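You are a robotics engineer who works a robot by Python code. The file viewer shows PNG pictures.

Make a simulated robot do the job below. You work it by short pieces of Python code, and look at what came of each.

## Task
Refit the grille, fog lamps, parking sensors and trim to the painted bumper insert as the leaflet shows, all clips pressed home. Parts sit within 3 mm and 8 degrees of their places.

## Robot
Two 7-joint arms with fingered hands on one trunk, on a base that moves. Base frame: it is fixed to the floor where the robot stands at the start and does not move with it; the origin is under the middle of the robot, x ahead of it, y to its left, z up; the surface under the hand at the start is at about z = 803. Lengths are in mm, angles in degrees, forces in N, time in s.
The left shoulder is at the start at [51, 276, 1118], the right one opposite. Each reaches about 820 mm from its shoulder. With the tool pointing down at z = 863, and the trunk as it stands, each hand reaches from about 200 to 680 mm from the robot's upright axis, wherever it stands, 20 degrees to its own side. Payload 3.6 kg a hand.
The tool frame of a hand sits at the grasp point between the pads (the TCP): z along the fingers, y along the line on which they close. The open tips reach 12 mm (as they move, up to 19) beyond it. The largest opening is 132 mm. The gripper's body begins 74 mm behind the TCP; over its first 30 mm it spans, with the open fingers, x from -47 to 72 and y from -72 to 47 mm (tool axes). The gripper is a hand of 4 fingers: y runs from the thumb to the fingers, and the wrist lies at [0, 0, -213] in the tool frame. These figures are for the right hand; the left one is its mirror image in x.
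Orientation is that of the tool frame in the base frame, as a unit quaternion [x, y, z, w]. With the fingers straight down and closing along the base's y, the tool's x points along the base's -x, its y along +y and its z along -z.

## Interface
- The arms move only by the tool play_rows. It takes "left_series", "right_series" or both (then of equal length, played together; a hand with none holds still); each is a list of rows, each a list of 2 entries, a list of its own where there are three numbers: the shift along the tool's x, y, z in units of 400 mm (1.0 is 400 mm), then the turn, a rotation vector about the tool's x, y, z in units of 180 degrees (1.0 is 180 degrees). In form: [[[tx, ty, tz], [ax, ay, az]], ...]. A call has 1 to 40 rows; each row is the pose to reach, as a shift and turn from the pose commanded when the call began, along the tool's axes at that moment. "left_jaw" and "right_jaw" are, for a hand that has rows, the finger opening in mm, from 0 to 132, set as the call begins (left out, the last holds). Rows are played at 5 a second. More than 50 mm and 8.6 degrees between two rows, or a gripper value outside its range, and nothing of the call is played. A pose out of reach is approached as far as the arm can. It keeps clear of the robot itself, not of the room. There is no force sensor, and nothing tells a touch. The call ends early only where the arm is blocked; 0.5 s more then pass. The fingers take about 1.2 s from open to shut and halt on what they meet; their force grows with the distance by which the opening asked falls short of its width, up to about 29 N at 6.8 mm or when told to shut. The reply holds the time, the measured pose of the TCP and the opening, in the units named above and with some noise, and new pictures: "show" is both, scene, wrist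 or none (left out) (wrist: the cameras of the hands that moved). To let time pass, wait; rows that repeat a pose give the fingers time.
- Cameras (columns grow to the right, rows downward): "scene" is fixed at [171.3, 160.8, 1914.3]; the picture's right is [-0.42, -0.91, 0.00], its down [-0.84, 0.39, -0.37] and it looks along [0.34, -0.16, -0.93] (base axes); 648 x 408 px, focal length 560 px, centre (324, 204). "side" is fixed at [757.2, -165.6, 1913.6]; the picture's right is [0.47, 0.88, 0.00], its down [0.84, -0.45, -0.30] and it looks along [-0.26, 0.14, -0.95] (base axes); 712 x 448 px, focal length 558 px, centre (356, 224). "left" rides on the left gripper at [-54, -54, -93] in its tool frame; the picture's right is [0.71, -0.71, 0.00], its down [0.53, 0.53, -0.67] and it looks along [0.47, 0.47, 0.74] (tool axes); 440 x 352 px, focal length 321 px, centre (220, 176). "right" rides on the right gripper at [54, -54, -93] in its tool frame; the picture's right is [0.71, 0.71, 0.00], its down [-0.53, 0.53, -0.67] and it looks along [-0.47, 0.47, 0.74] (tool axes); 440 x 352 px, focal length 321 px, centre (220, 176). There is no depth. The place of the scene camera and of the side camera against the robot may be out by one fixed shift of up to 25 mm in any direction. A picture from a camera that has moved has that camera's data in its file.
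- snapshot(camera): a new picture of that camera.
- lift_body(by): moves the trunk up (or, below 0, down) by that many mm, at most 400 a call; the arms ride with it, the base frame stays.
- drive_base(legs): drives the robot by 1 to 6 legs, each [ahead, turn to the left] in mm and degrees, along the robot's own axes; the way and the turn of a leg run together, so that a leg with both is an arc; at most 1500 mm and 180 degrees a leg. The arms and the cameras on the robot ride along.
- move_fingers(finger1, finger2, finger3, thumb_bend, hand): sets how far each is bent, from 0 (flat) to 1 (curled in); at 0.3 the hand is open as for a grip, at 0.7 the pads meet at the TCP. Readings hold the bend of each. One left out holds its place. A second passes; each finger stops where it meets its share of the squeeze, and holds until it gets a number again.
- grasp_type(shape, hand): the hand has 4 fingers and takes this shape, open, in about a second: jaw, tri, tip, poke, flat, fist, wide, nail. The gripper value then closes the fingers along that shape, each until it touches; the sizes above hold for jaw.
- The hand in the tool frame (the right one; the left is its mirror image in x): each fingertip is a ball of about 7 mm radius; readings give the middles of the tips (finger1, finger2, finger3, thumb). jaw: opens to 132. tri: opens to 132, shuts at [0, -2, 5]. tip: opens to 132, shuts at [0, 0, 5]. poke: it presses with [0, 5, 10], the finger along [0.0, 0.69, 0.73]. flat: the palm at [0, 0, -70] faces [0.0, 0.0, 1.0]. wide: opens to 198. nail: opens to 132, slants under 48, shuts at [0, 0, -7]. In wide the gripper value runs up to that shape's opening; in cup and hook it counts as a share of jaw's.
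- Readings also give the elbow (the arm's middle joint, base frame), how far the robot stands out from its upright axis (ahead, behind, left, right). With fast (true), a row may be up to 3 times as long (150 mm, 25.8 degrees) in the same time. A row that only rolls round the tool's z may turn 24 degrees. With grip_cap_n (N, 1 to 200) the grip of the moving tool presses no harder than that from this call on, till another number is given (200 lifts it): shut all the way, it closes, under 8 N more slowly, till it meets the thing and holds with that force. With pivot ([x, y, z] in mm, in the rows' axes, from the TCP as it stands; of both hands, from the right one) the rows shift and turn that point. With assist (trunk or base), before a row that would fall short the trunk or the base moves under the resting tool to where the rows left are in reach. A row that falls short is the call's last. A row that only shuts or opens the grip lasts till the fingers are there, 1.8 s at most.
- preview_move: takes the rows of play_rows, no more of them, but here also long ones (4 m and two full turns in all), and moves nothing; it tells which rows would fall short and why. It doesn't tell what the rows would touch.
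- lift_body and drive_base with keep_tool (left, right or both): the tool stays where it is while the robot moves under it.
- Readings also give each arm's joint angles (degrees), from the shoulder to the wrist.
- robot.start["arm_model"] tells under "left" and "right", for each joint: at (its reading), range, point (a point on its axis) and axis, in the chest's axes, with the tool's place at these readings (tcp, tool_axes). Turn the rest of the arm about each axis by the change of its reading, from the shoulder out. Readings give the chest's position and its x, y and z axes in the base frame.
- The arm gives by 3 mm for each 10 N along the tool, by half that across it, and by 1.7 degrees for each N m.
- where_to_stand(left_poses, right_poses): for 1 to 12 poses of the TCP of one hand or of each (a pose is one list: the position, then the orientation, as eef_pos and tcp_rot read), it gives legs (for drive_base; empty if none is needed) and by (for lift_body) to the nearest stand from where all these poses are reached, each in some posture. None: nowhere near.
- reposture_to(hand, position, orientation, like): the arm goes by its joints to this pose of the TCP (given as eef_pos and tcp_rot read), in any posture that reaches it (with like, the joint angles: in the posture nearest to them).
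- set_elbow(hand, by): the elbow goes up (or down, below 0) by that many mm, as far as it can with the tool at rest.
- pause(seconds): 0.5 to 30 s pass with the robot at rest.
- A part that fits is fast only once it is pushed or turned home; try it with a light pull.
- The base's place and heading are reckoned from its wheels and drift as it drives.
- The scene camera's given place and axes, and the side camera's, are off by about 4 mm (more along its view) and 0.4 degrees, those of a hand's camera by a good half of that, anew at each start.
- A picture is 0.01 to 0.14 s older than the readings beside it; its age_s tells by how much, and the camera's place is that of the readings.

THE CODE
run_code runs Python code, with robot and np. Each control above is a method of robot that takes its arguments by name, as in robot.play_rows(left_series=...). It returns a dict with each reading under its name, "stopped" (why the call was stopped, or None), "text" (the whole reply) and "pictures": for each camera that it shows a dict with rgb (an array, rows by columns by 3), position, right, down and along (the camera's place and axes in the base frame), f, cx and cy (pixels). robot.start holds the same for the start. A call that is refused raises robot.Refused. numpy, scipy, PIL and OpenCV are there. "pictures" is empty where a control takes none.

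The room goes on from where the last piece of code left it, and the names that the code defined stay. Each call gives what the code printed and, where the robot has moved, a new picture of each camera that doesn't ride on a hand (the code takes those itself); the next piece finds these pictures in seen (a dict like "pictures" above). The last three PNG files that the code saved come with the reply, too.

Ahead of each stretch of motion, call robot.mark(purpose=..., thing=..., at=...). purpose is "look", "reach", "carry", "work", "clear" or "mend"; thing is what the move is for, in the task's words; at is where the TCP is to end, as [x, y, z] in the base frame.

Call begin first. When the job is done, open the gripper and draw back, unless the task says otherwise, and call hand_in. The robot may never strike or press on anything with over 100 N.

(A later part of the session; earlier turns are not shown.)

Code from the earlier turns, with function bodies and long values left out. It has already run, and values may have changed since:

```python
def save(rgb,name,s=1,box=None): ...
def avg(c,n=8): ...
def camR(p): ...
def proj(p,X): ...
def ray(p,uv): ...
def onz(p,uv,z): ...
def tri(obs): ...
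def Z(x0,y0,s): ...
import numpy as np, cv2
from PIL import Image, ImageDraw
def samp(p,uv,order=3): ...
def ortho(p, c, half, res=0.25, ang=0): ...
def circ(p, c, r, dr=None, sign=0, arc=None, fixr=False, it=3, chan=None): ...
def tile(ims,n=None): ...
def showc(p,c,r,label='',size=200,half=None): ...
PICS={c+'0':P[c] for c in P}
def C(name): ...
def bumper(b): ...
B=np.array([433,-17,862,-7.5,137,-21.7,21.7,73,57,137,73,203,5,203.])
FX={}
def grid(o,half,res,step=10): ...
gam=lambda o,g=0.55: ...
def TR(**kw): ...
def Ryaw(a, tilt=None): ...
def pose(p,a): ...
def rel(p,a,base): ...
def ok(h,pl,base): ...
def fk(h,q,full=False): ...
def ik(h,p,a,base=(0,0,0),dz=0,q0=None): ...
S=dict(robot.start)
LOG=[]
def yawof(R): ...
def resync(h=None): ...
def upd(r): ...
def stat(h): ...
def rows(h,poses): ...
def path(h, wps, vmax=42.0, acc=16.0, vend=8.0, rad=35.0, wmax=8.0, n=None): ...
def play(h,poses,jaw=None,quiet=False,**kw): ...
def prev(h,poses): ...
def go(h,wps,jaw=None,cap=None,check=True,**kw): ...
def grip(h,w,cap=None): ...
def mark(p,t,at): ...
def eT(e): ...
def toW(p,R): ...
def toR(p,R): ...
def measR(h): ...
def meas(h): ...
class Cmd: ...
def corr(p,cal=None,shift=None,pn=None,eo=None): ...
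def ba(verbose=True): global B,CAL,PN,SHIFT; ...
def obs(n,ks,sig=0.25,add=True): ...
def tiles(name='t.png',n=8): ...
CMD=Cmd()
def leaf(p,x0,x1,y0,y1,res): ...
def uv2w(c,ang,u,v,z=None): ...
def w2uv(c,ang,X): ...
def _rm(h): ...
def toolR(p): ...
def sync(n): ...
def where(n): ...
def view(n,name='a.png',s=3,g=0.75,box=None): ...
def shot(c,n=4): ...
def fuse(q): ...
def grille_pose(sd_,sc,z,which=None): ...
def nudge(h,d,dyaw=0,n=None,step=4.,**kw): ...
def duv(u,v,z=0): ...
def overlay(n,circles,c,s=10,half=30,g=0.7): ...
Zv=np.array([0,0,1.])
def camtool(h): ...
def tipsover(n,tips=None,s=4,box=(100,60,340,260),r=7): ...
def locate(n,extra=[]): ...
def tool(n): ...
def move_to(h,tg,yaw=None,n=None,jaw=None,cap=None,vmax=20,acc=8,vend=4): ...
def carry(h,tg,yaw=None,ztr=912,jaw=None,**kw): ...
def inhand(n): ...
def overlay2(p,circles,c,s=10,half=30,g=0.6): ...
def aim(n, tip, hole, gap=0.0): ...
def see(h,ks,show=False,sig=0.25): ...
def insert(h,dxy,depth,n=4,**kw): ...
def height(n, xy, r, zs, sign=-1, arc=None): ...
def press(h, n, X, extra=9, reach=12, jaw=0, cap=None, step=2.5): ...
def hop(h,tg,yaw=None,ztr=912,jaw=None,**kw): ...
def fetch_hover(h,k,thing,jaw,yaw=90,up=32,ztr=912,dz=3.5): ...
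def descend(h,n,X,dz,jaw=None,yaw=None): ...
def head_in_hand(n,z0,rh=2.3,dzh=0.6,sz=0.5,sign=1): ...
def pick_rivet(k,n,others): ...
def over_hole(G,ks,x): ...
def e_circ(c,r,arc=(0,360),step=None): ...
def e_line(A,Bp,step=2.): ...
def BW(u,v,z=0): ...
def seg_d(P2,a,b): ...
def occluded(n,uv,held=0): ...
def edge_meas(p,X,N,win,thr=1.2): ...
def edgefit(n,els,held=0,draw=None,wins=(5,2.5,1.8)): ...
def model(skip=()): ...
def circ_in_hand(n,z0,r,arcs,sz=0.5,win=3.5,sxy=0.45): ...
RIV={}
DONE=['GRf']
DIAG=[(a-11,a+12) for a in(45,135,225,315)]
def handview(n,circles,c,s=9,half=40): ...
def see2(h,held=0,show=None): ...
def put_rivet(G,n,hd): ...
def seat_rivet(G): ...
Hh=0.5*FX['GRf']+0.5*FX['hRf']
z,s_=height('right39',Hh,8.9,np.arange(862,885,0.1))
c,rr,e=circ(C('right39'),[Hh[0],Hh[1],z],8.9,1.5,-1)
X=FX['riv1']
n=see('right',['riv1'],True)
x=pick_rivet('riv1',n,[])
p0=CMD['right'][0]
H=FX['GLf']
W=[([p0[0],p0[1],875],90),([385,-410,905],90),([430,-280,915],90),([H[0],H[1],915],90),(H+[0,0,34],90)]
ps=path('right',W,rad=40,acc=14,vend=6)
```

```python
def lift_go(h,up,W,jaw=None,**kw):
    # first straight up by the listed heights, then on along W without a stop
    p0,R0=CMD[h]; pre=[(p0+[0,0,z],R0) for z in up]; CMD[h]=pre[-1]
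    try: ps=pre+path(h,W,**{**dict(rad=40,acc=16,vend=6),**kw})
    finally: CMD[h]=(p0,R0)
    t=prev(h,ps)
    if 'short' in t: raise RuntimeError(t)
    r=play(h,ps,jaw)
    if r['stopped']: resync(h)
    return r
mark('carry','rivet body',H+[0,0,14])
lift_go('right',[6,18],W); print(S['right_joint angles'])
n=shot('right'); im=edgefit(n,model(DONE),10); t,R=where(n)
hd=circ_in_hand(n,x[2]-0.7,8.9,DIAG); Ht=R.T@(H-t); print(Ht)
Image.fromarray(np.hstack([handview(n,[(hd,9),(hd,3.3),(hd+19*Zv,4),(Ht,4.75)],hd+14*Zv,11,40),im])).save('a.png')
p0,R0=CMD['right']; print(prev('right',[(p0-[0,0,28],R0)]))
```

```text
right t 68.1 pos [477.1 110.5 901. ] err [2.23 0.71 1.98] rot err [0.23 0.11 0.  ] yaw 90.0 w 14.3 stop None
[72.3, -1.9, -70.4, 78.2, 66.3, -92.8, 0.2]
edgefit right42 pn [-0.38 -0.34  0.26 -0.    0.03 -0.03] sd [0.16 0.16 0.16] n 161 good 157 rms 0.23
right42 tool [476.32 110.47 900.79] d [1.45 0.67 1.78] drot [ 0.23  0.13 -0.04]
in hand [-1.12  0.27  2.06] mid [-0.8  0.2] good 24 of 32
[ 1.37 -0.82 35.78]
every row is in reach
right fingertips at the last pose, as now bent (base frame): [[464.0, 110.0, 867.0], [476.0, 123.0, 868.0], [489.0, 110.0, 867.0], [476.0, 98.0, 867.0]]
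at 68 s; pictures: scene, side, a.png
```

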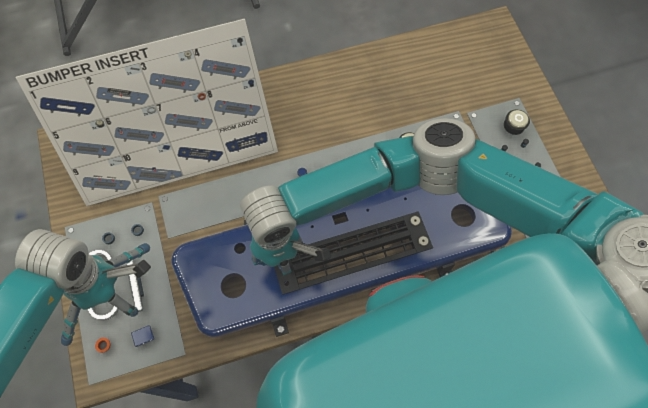

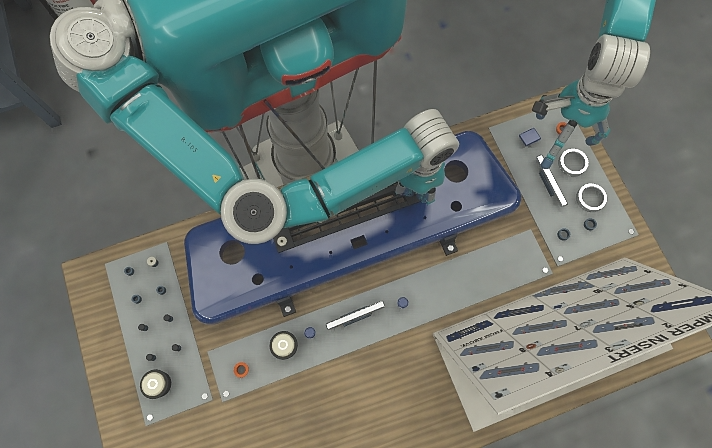

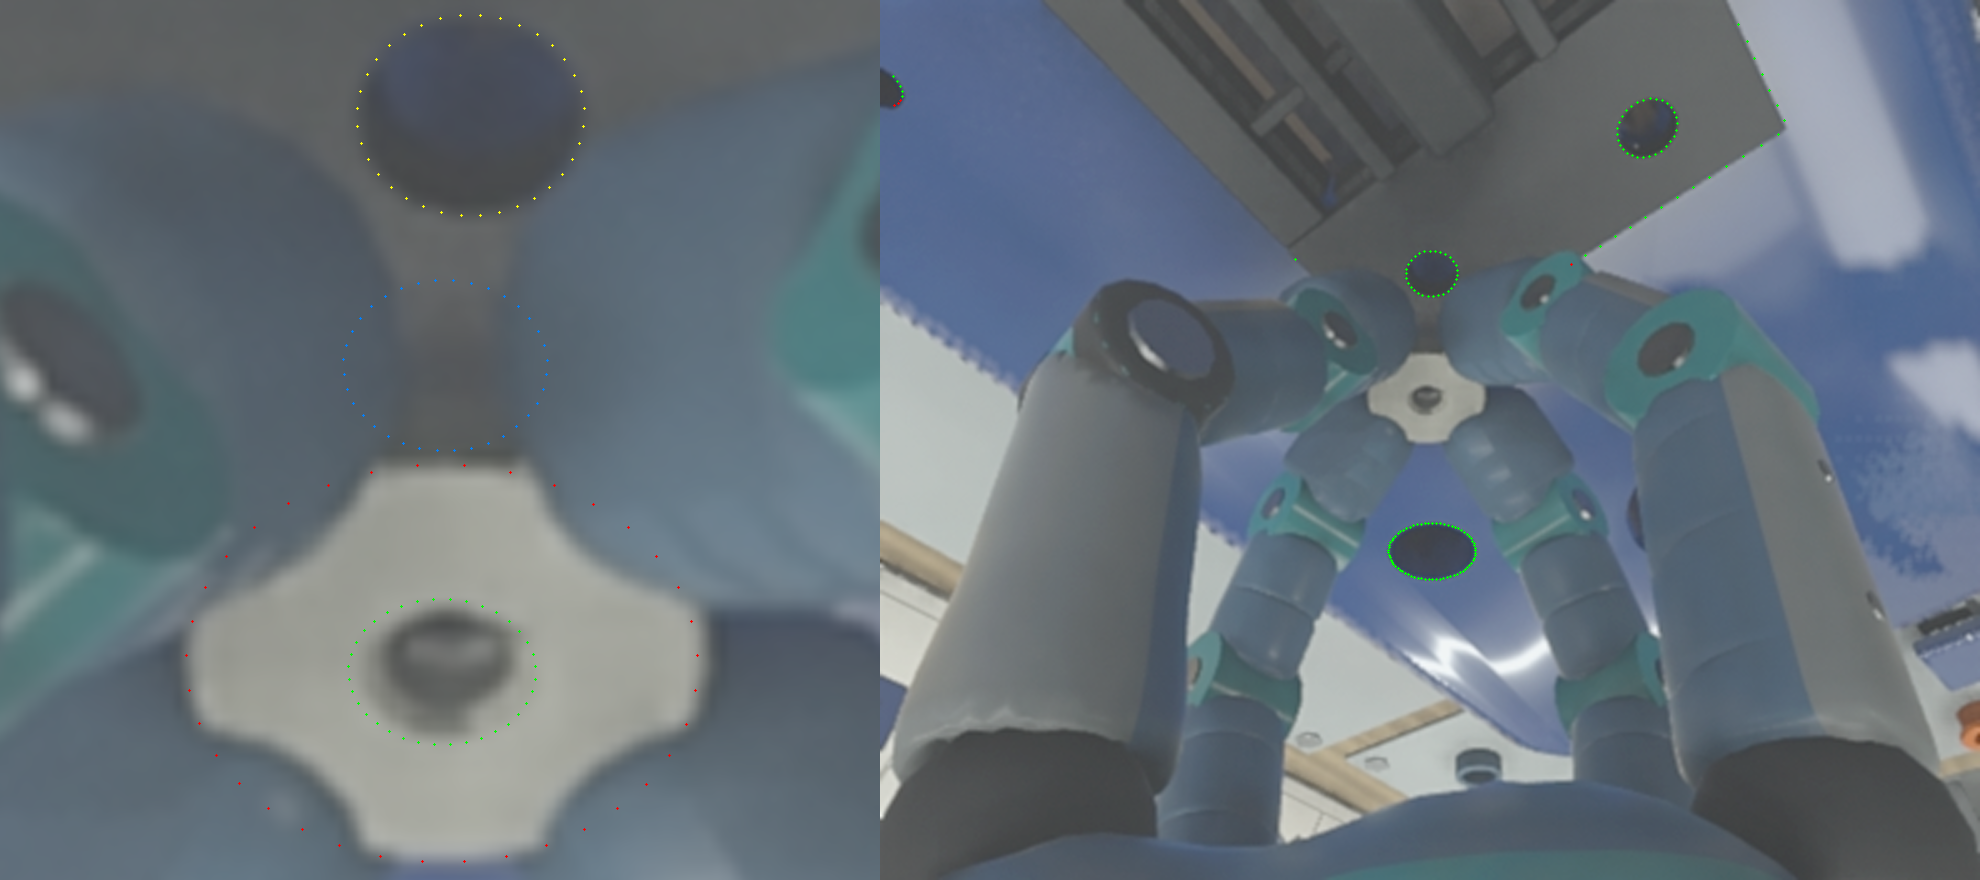

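```python
def enh(n,box=(195,105,245,180),s=14,lo=2,hi=60):
    x0,y0,x1,y1=box; f=PICS[n]['f32'][y0:y1,x0:x1]; a,b=np.percentile(f,lo),np.percentile(f,hi)
    return cv2.resize(np.clip((f-a)/(b-a)*200,0,255).astype(np.uint8),None,fx=s,fy=s,interpolation=cv2.INTER_CUBIC)
n2=shot('right',16)
Image.fromarray(np.hstack([enh('right36'),enh(n2)])).save('a.png')
```

```text
at 68 s; pictures: a.png
```

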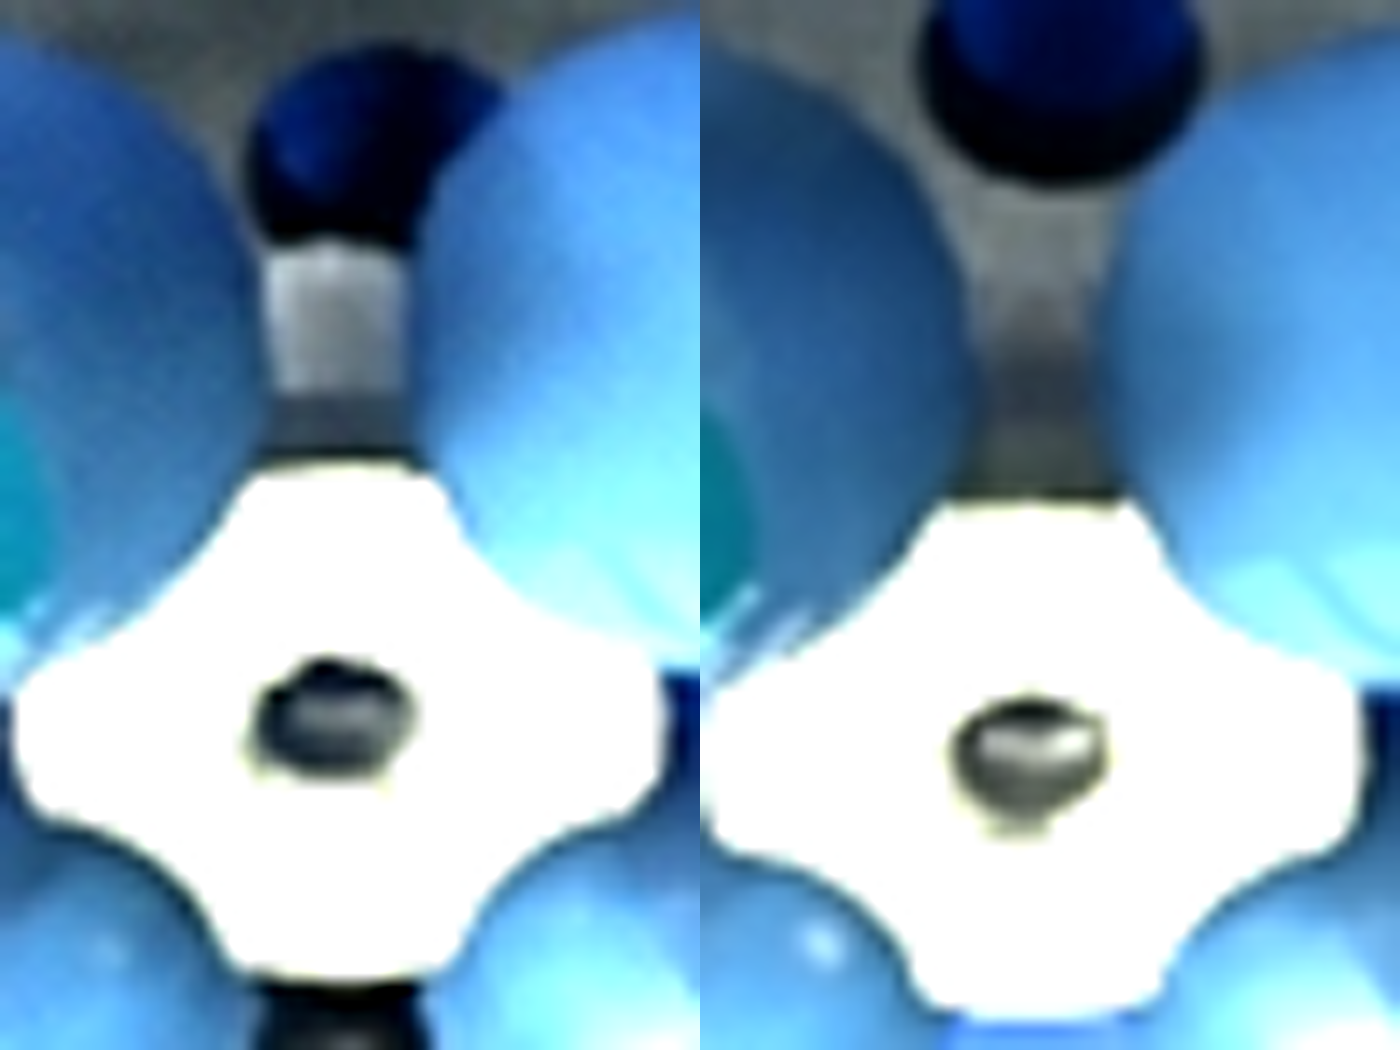

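```python
def to_gap(G,n,tip,gap=1.8,Hh=None):
    nudge('right',aim(n,tip,Hh,gap),n=3)
    n=see2('right',10); d=aim(n,tip,Hh,0); t,R=tool(n)
    Image.fromarray(np.hstack([overlay2(C(n),[(FX[G],4.75),(t+R@tip,4)],FX[G],14,37)[:1036],enh(n)[:1036]])).save('a.png')
    return n,d
G='GLf'; Hh=0.3*FX[G]+0.7*FX['h'+G[1:]]; Hh[2]=FX[G][2]
tip=hd+[0.2,-0.2,19]
n,d=to_gap(G,n,tip,Hh=Hh)
```

```text
aim [ -2.63  -0.51 -12.91]
right t 69.2 pos [475.1 109.5 888.1] err [2.87 0.21 1.99] rot err [0.23 0.11 0.  ] yaw 90.0 w 14.3 stop None
edgefit right44 pn [-0.96 -0.12 -0.51 -0.03  0.09  0.01] sd [0.16 0.17 0.25] n 126 good 121 rms 0.26
right44 tool [474.25 109.34 887.15] d [2.02 0.06 1.05] drot [0.22 0.18 0.01]
aim [-0.55  0.62 -1.07]
at 69 s; pictures: scene, side, a.png
```

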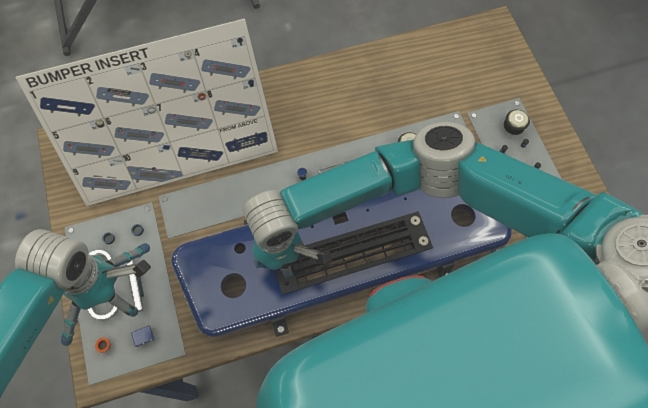

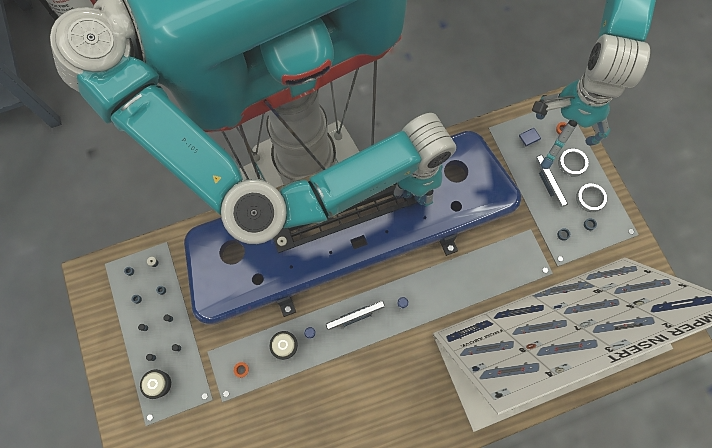

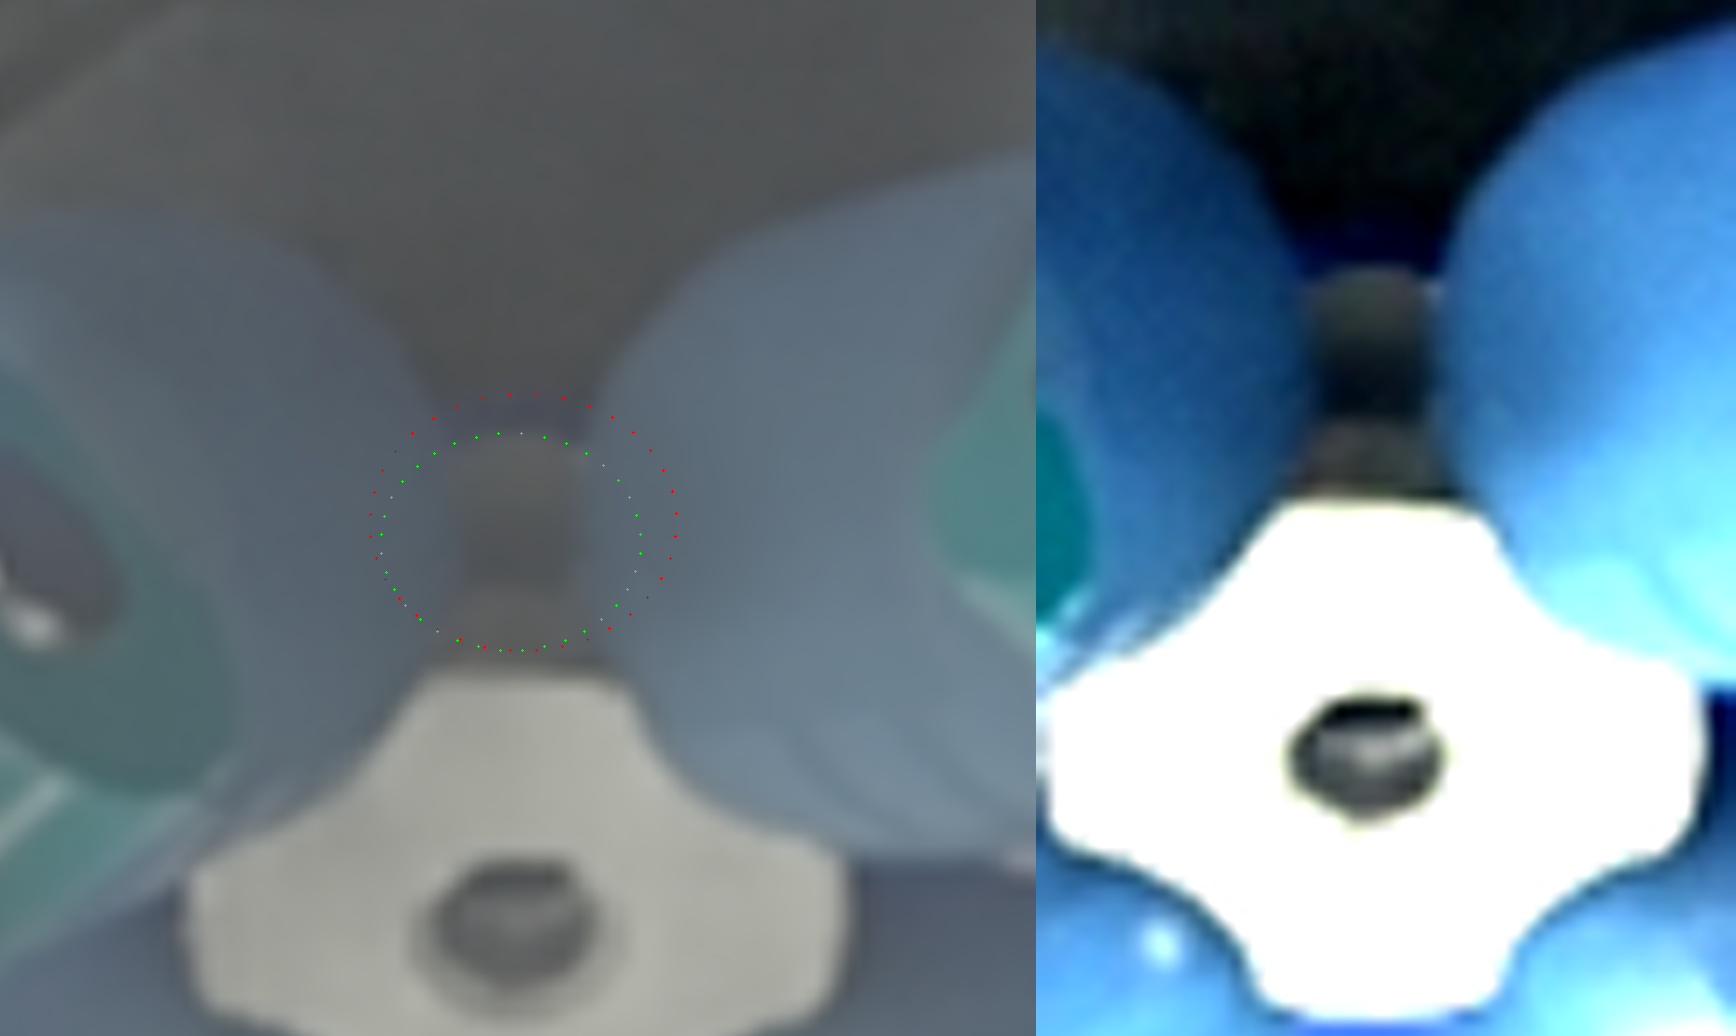

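```python
def in_rivet(G,d,hd):
    r=insert('right',d*[0.85,0.85,1],-d[2]+8.0); print(S['right_fingertips'])
    n=see2('right',10); h2=circ_in_hand(n,hd[2],8.9,DIAG)
    t,R=tool(n); e=(t+R@h2)-FX[G]; print('head',e)
    Image.fromarray(enh(n)).save('a.png')
    assert not r['stopped'] and e[2]<13 and np.linalg.norm(h2-hd)<1.0 and np.linalg.norm(e[:2])<1.5
in_rivet(G,d,hd)
seat_rivet(G)
```

```text
right t 70.4 pos [474.1 109.1 877.2] err [ 2.34 -0.71  0.16] rot err [0.23 0.11 0.  ] yaw 90.0 w 13.5 stop None
[[7.9, 0.3, 3.2], [-0.4, 8.5, 1.2], [-8.2, 0.0, 1.6], [0.1, -8.7, 3.0]]
edgefit right45 pn [-0.66  0.16  0.55  0.01  0.05  0.02] sd [0.15 0.16 0.23] n 121 good 120 rms 0.27
right45 tool [472.61 109.83 877.95] d [0.85 0.01 0.91] drot [0.28 0.15 0.03]
in hand [0.2  0.18 2.11] mid [-0.15 -0.1 ] good 5 of 32
head [-2.46  0.22 10.82]
Traceback (most recent call last):
  File "code51", line 8, in <module>
    in_rivet(G,d,hd)
    ~~~~~~~~^^^^^^^^
  File "code51", line 7, in in_rivet
    assert not r['stopped'] and e[2]<13 and np.linalg.norm(h2-hd)<1.0 and np.linalg.norm(e[:2])<1.5
           ^^^^^^^^^^^^^^^^^^^^^^^^^^^^^^^^^^^^^^^^^^^^^^^^^^^^^^^^^^^^^^^^^^^^^^^^^^^^^^^^^^^^^^^^
AssertionError
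at 70 s; pictures: scene, side, a.png
```

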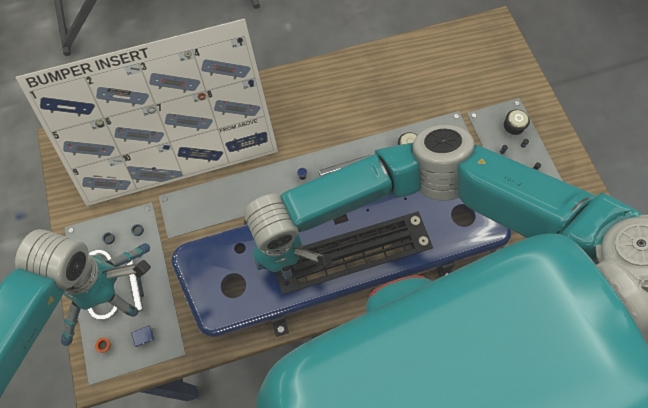

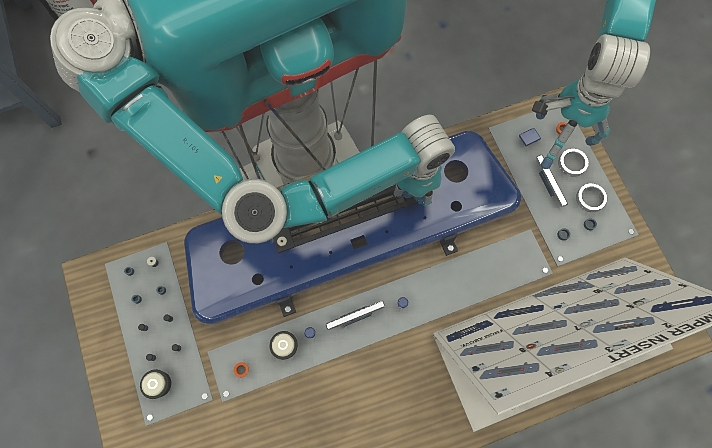

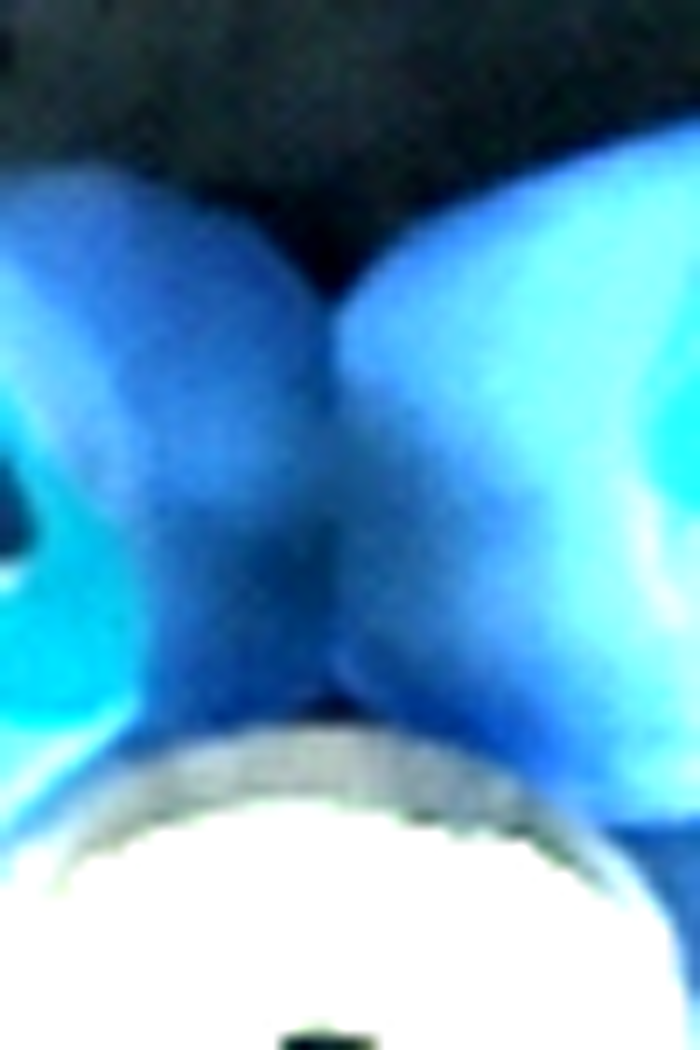

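```python
n='right45'
q=inhand(n)
best=None
for z0 in(-5,-7,-9):
    x_=circ_in_hand(n,z0,8.9,[(0,360)],sz=3,win=8,sxy=1.0)
t,R=tool(n); print(t+R@x_-FX[G],t+R@x_-FX['hLf'])
Image.fromarray(np.hstack([handview(n,[(x_,9),(x_,3.3),(x_+3.5*Zv,9)],x_+3*Zv,8,55),cv2.resize(gam(PICS[n]['rgb'],0.65),None,fx=2.5,fy=2.5,interpolation=cv2.INTER_CUBIC)])).save('a.png')
```

```text
in hand [-1.16 -0.96 -7.56] mid [-0.15 -0.1 ] good 31 of 120
in hand [  0.14  -0.88 -13.32] mid [-0.15 -0.1 ] good 84 of 120
in hand [  0.23  -0.95 -13.41] mid [-0.15 -0.1 ] good 85 of 120
[-2.45 -0.99 26.34] [-2.01 -1.44 31.34]
at 70 s; pictures: a.png
```

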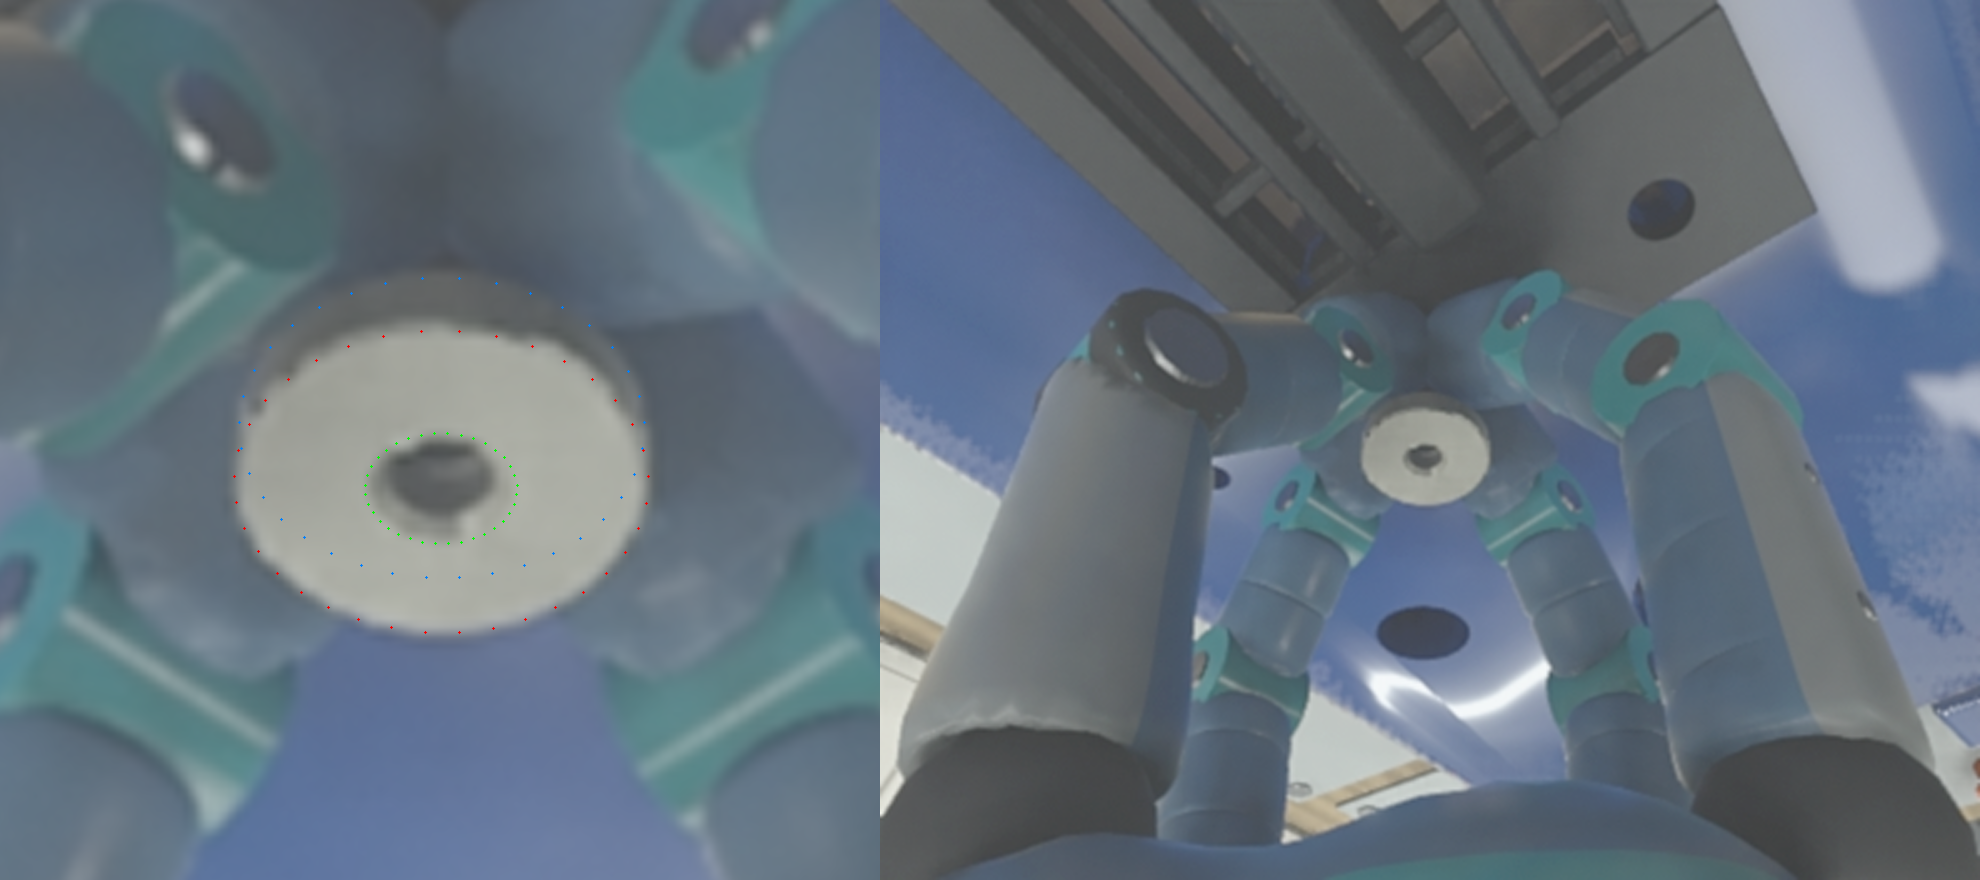

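```python
mark('mend','rivet body',FX[G]+[0,0,15.5])
d=aim('right45',[0,-0.2,15.5],Hh,0)
nudge('right',d,n=2); print(S['right_fingertips'])
n=see2('right',12); d=aim(n,[0,-0.2,15.5],Hh,0)
x_=circ_in_hand(n,-13,8.9,[(0,360)],sz=3,win=5,sxy=1.0)
Image.fromarray(handview(n,[(x_,9),(x_,3.3),(x_+3.5*Zv,9)],x_+3*Zv,8,55)).save('a.png')
```

```text
aim [1.99 0.41 2.57]
right t 71.3 pos [475.3 110.2 880. ] err [ 1.55 -0.03  0.39] rot err [0.11 0.11 0.  ] yaw 90.0 w 13.5 stop None
[[7.9, 0.3, 3.2], [-0.4, 8.5, 1.2], [-8.2, 0.0, 1.6], [0.1, -8.7, 3.0]]
edgefit right46 pn [-0.41 -0.49  0.36  0.01  0.    0.02] sd [0.15 0.16 0.25] n 122 good 115 rms 0.25
right46 tool [475.11 110.22 880.46] d [ 1.36 -0.01  0.85] drot [ 0.18  0.08 -0.02]
aim [-0.54  0.05  0.06]
in hand [  0.83  -1.56 -14.28] mid [-0.15 -0.1 ] good 86 of 120
at 71 s; pictures: scene, side, a.png
```

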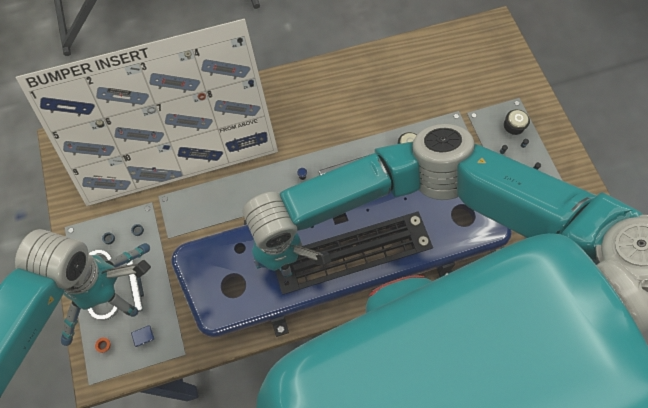

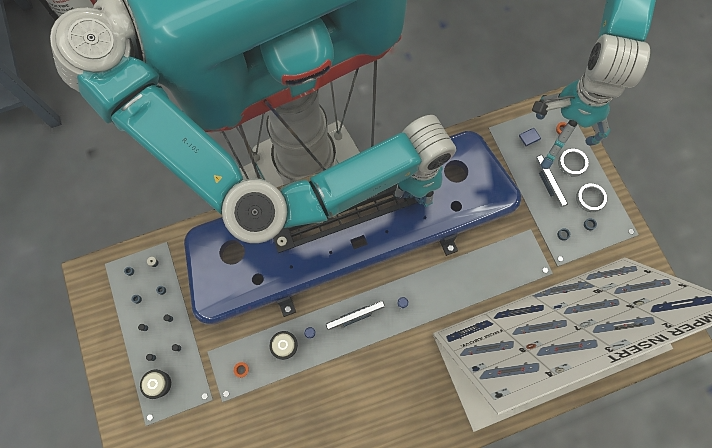

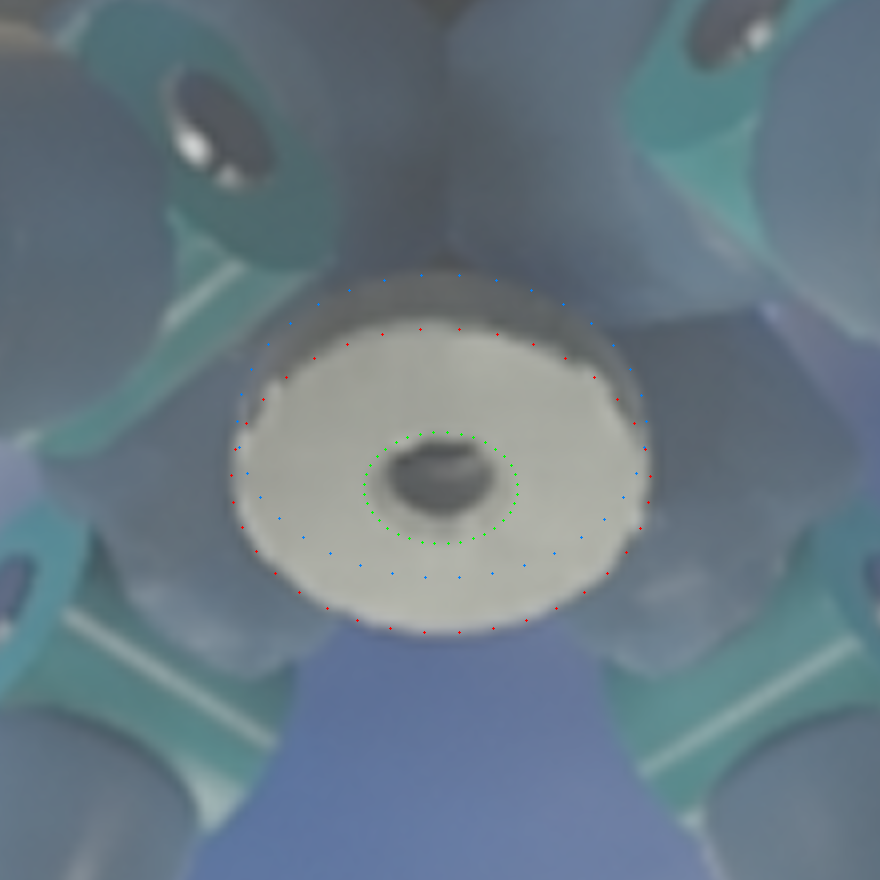

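```python
grip('right',14); print(S['right_fingertips'])
n=see2('right',12)
view(n,'a.png',5,0.65,(130,80,310,240))
```

```text
right t 71.9 pos [475.2 110.4 880. ] err [1.45 0.17 0.39] rot err [0.23 0.11 0.  ] yaw 90.0 w 14.4 stop None
[[10.5, 0.2, 2.9], [0.6, 10.4, 2.6], [-10.2, 0.4, 3.4], [0.3, -10.1, 2.9]]
edgefit right47 pn [-0.3  -0.49  0.34  0.01  0.    0.02] sd [0.15 0.16 0.25] n 121 good 112 rms 0.24
right47 tool [475.12 110.42 880.51] d [1.37 0.19 0.91] drot [ 0.24  0.08 -0.01]
at 72 s; pictures: scene, side, a.png
```

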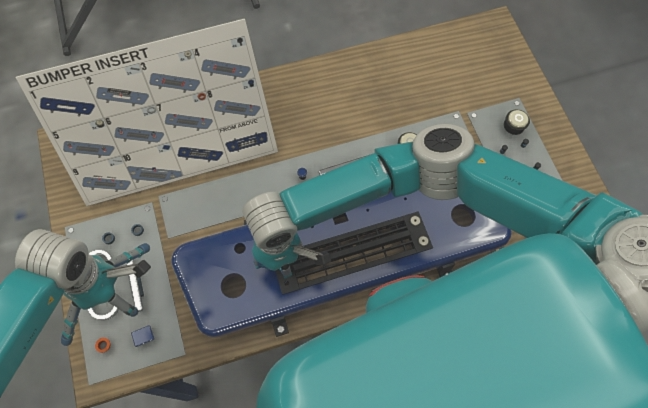

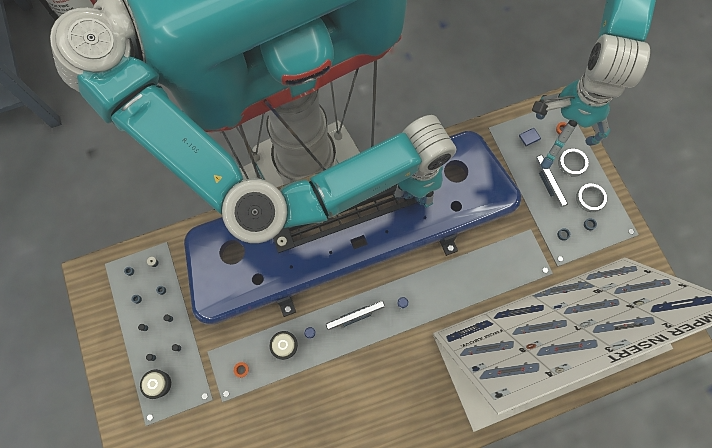

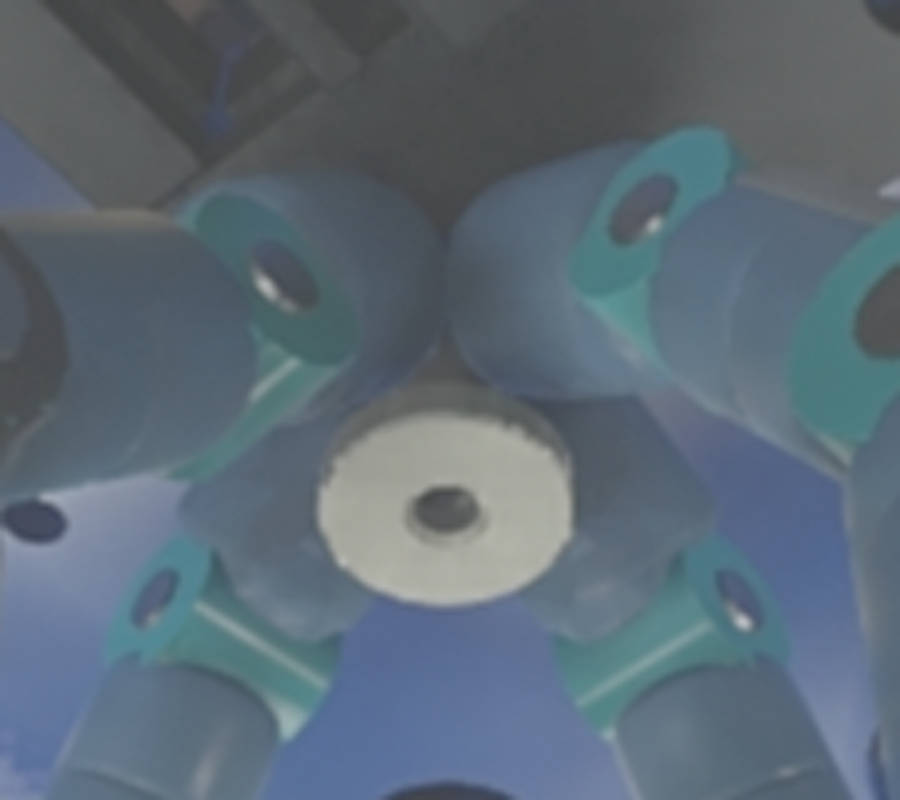

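```python
grip('right',18); print(S['right_fingertips'])
n=see2('right',12)
for z0 in(-7,-3):
    x_=circ_in_hand(n,z0,8.9,[(0,360)],sz=3,win=6,sxy=0.6)
view(n,'a.png',5,0.65,(130,80,310,240))
```

```text
right t 72.7 pos [475.2 110.4 880. ] err [1.45 0.17 0.39] rot err [0.23 0.11 0.  ] yaw 90.0 w 18.0 stop None
[[10.5, 0.2, 2.9], [0.0, 10.7, 1.9], [-11.4, -0.4, 1.5], [-0.4, -9.7, 2.2]]
edgefit right48 pn [-0.32 -0.42  0.27  0.    0.01  0.01] sd [0.15 0.16 0.25] n 121 good 110 rms 0.22
right48 tool [475.1  110.47 880.38] d [1.35 0.24 0.78] drot [ 0.24  0.09 -0.02]
in hand [-0.47  0.29 -8.26] mid [-0.45  0.5 ] good 49 of 120
in hand [ 0.34  1.5  -3.97] mid [-0.45  0.5 ] good 22 of 120
at 73 s; pictures: scene, side, a.png
```

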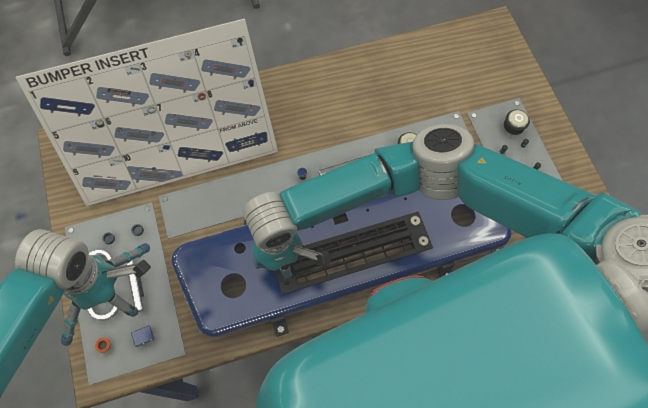

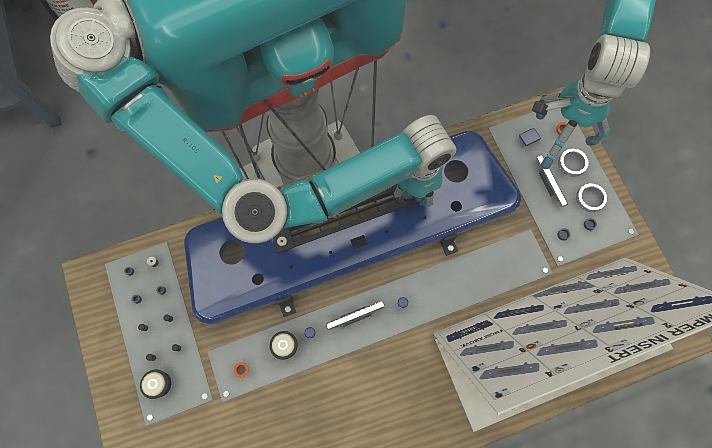

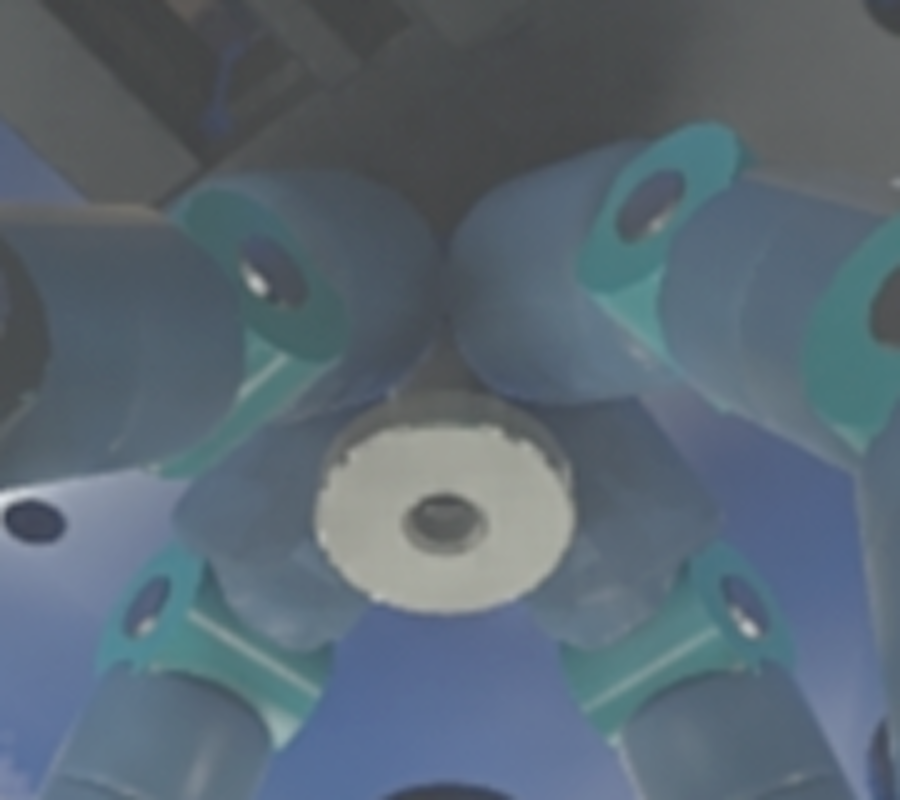

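```python
nudge('right',[0,-0.1,-3.6],n=2); print(S['right_fingertips'])
n=see2('right',12); aim(n,[-0.1,0.1,12],FX[G],0); aim(n,[-0.1,0.1,12],Hh,0)
x_=circ_in_hand(n,-11,8.9,[(0,360)],sz=3,win=6,sxy=0.6)
Image.fromarray(handview(n,[(x_,9),(x_,3.3),(x_+3.5*Zv,9)],x_+3*Zv,8,55)).save('a.png')
```

```text
right t 73.6 pos [475.1 109.8 877. ] err [ 1.35 -0.33  0.99] rot err [0.23 0.11 0.  ] yaw 90.0 w 16.7 stop None
[[10.5, 0.2, 2.9], [0.0, 10.7, 1.9], [-11.4, -0.4, 1.5], [0.2, -9.2, 3.2]]
edgefit right49 pn [-0.35 -0.59  0.53  0.02 -0.01  0.03] sd [0.15 0.16 0.25] n 120 good 110 rms 0.22
right49 tool [475.2  110.05 877.35] d [ 1.44 -0.08  1.35] drot [0.25 0.12 0.01]
aim [-0.4  -0.41 -0.33]
aim [-0.71 -0.09 -0.33]
in hand [ -1.22   0.12 -11.37] mid [-0.45  0.75] good 55 of 120
at 74 s; pictures: scene, side, a.png
```

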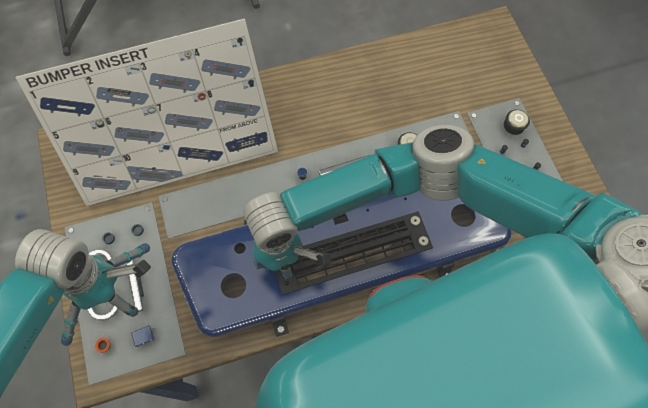

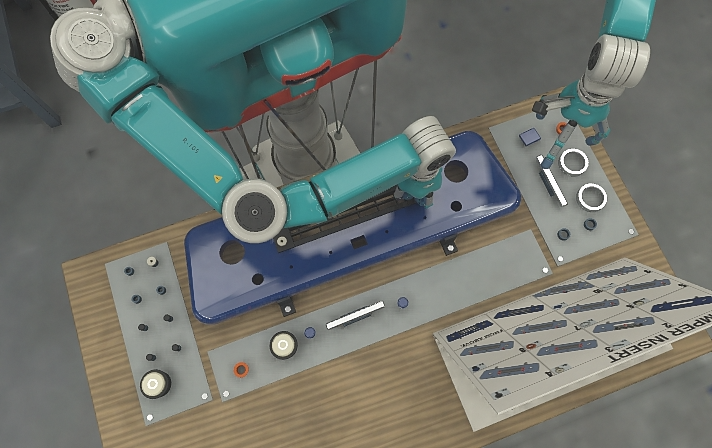

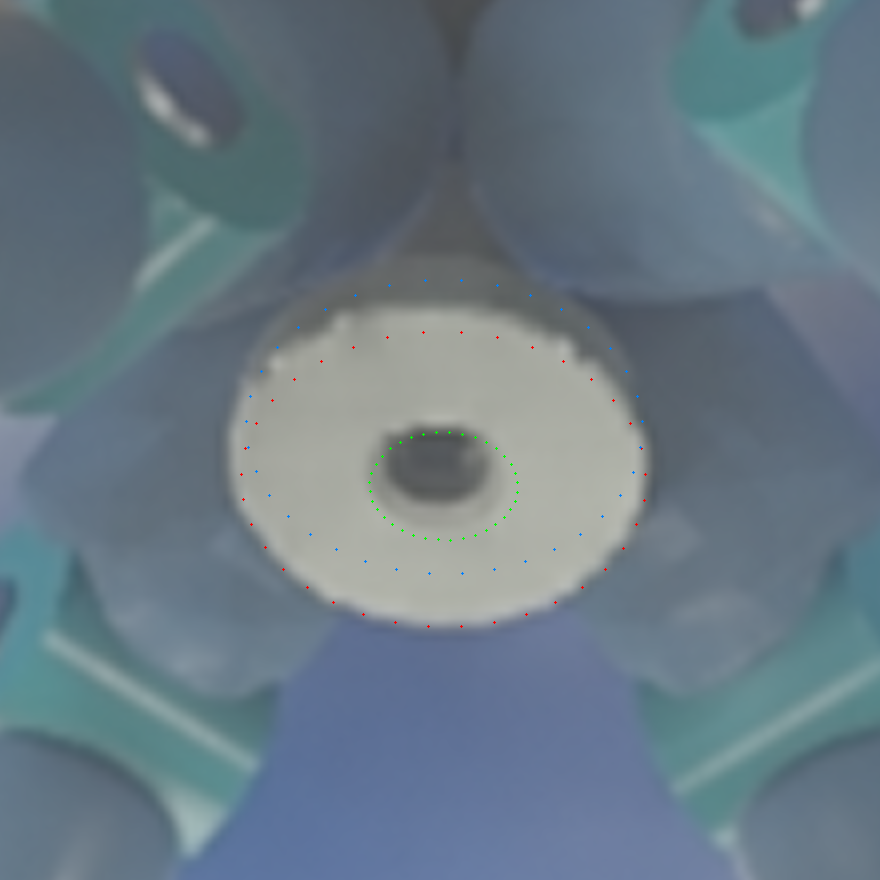

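```python
last=None
for L in LOG:
    k=(L['right_width'],tuple(L['right_bend']))
    if k!=last:
        T=np.array(L['right_fingertips']); print(L['t'],L['right_width'],L['right_bend'],np.abs(T[:,:2]).max(1),T[:,2])
    last=k
```

```text
1.6 131.8 [0.3, 0.3, 0.3, 0.3] [71.7 71.9 72.4 73. ] [5.3 4.9 4.8 4.5]
29.5 40.0 [0.58, 0.58, 0.58, 0.57] [27.4 26.4 26.6 27.1] [5.5 4.7 4.4 5.1]
31.0 30.3 [0.61, 0.61, 0.61, 0.61] [19.9 21.3 21.1 22.2] [4.7 4.6 4.6 5.4]
32.2 13.7 [0.67, 0.66, 0.67, 0.66] [12.8 13.1 12.8 12.4] [5.1 5.4 5.4 4.5]
33.4 13.8 [0.67, 0.66, 0.67, 0.66] [12.8 13.1 13.4 12.4] [5.1 5.4 5.1 4.5]
38.6 13.4 [0.7, 0.7, 0.69, 0.66] [ 9.   9.8 10.1 10.2] [2.9 2.6 3.1 3.4]
40.8 29.0 [0.62, 0.62, 0.62, 0.61] [19.9 21.3 20.9 20.5] [5.  5.6 5.  5.2]
42.7 2.4 [0.72, 0.74, 0.7, 0.71] [4.4 0.8 5.2 5.2] [2.1 1.8 4.9 4.9]
45.6 38.0 [0.59, 0.58, 0.58, 0.58] [25.9 26.3 25.7 26.2] [5.2 6.8 4.9 5. ]
46.8 29.9 [0.61, 0.61, 0.61, 0.61] [20.9 20.4 21.3 21.5] [5.1 4.8 4.6 5. ]
48.2 13.5 [0.66, 0.66, 0.66, 0.66] [11.5 13.2 12.8 11.9] [6.7 4.9 4.8 4.5]
51.2 13.6 [0.67, 0.66, 0.66, 0.66] [12.1 13.2 12.8 11.9] [4.5 4.9 4.8 4.5]
55.8 27.4 [0.62, 0.61, 0.62, 0.62] [20.1 21.2 19.6 19.8] [5.3 4.8 5.2 4.9]
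57.6 0.0 [0.68, 0.7, 0.67, 0.7] [9.3 5.2 9.1 4.9] [6.4 6.2 7.6 5.8]
60.7 38.8 [0.58, 0.59, 0.58, 0.58] [26.4 26.5 25.7 25.5] [5.1 5.  4.7 5.3]
62.1 29.2 [0.61, 0.61, 0.61, 0.61] [20.8 20.7 21.  22.2] [4.7 6.  5.  5.1]
63.4 14.3 [0.67, 0.67, 0.67, 0.66] [11.9 12.6 13.5 12.2] [4.9 4.  5.1 5.2]
70.4 13.5 [0.71, 0.71, 0.71, 0.67] [7.9 8.5 8.2 8.7] [3.2 1.2 1.6 3. ]
71.9 14.4 [0.69, 0.69, 0.69, 0.66] [10.5 10.4 10.2 10.1] [2.9 2.6 3.4 2.9]
72.7 18.0 [0.7, 0.7, 0.7, 0.65] [10.5 10.7 11.4  9.7] [2.9 1.9 1.5 2.2]
73.6 16.7 [0.7, 0.7, 0.7, 0.66] [10.5 10.7 11.4  9.2] [2.9 1.9 1.5 3.2]
at 74 s; pictures: none, as the robot has not moved
```

```python
r=upd(robot.move_fingers(finger1=0.66,finger2=0.66,finger3=0.66,thumb_bend=0.655,hand='right')); stat('right'); print(S['right_fingertips'],S['right_bend'])
n=see2('right',12)
view(n,'a.png',5,0.65,(130,80,310,240))
```

```text
right t 74.9 pos [475.2 109.8 877.1] err [ 1.45 -0.33  1.09] rot err [0.23 0.11 0.  ] yaw 90.0 w 4.6 stop None
[[12.6, -0.3, 5.2], [0.3, 13.2, 5.4], [-13.3, 0.4, 5.3], [-0.5, -15.3, 4.8]] [0.66, 0.66, 0.66, 0.65]
edgefit right50 pn [-0.38 -0.54  0.56  0.01  0.    0.01] sd [0.15 0.16 0.24] n 119 good 112 rms 0.23
right50 tool [475.26 110.02 877.48] d [ 1.51 -0.11  1.47] drot [ 0.25  0.13 -0.01]
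at 75 s; pictures: scene, side, a.png
```

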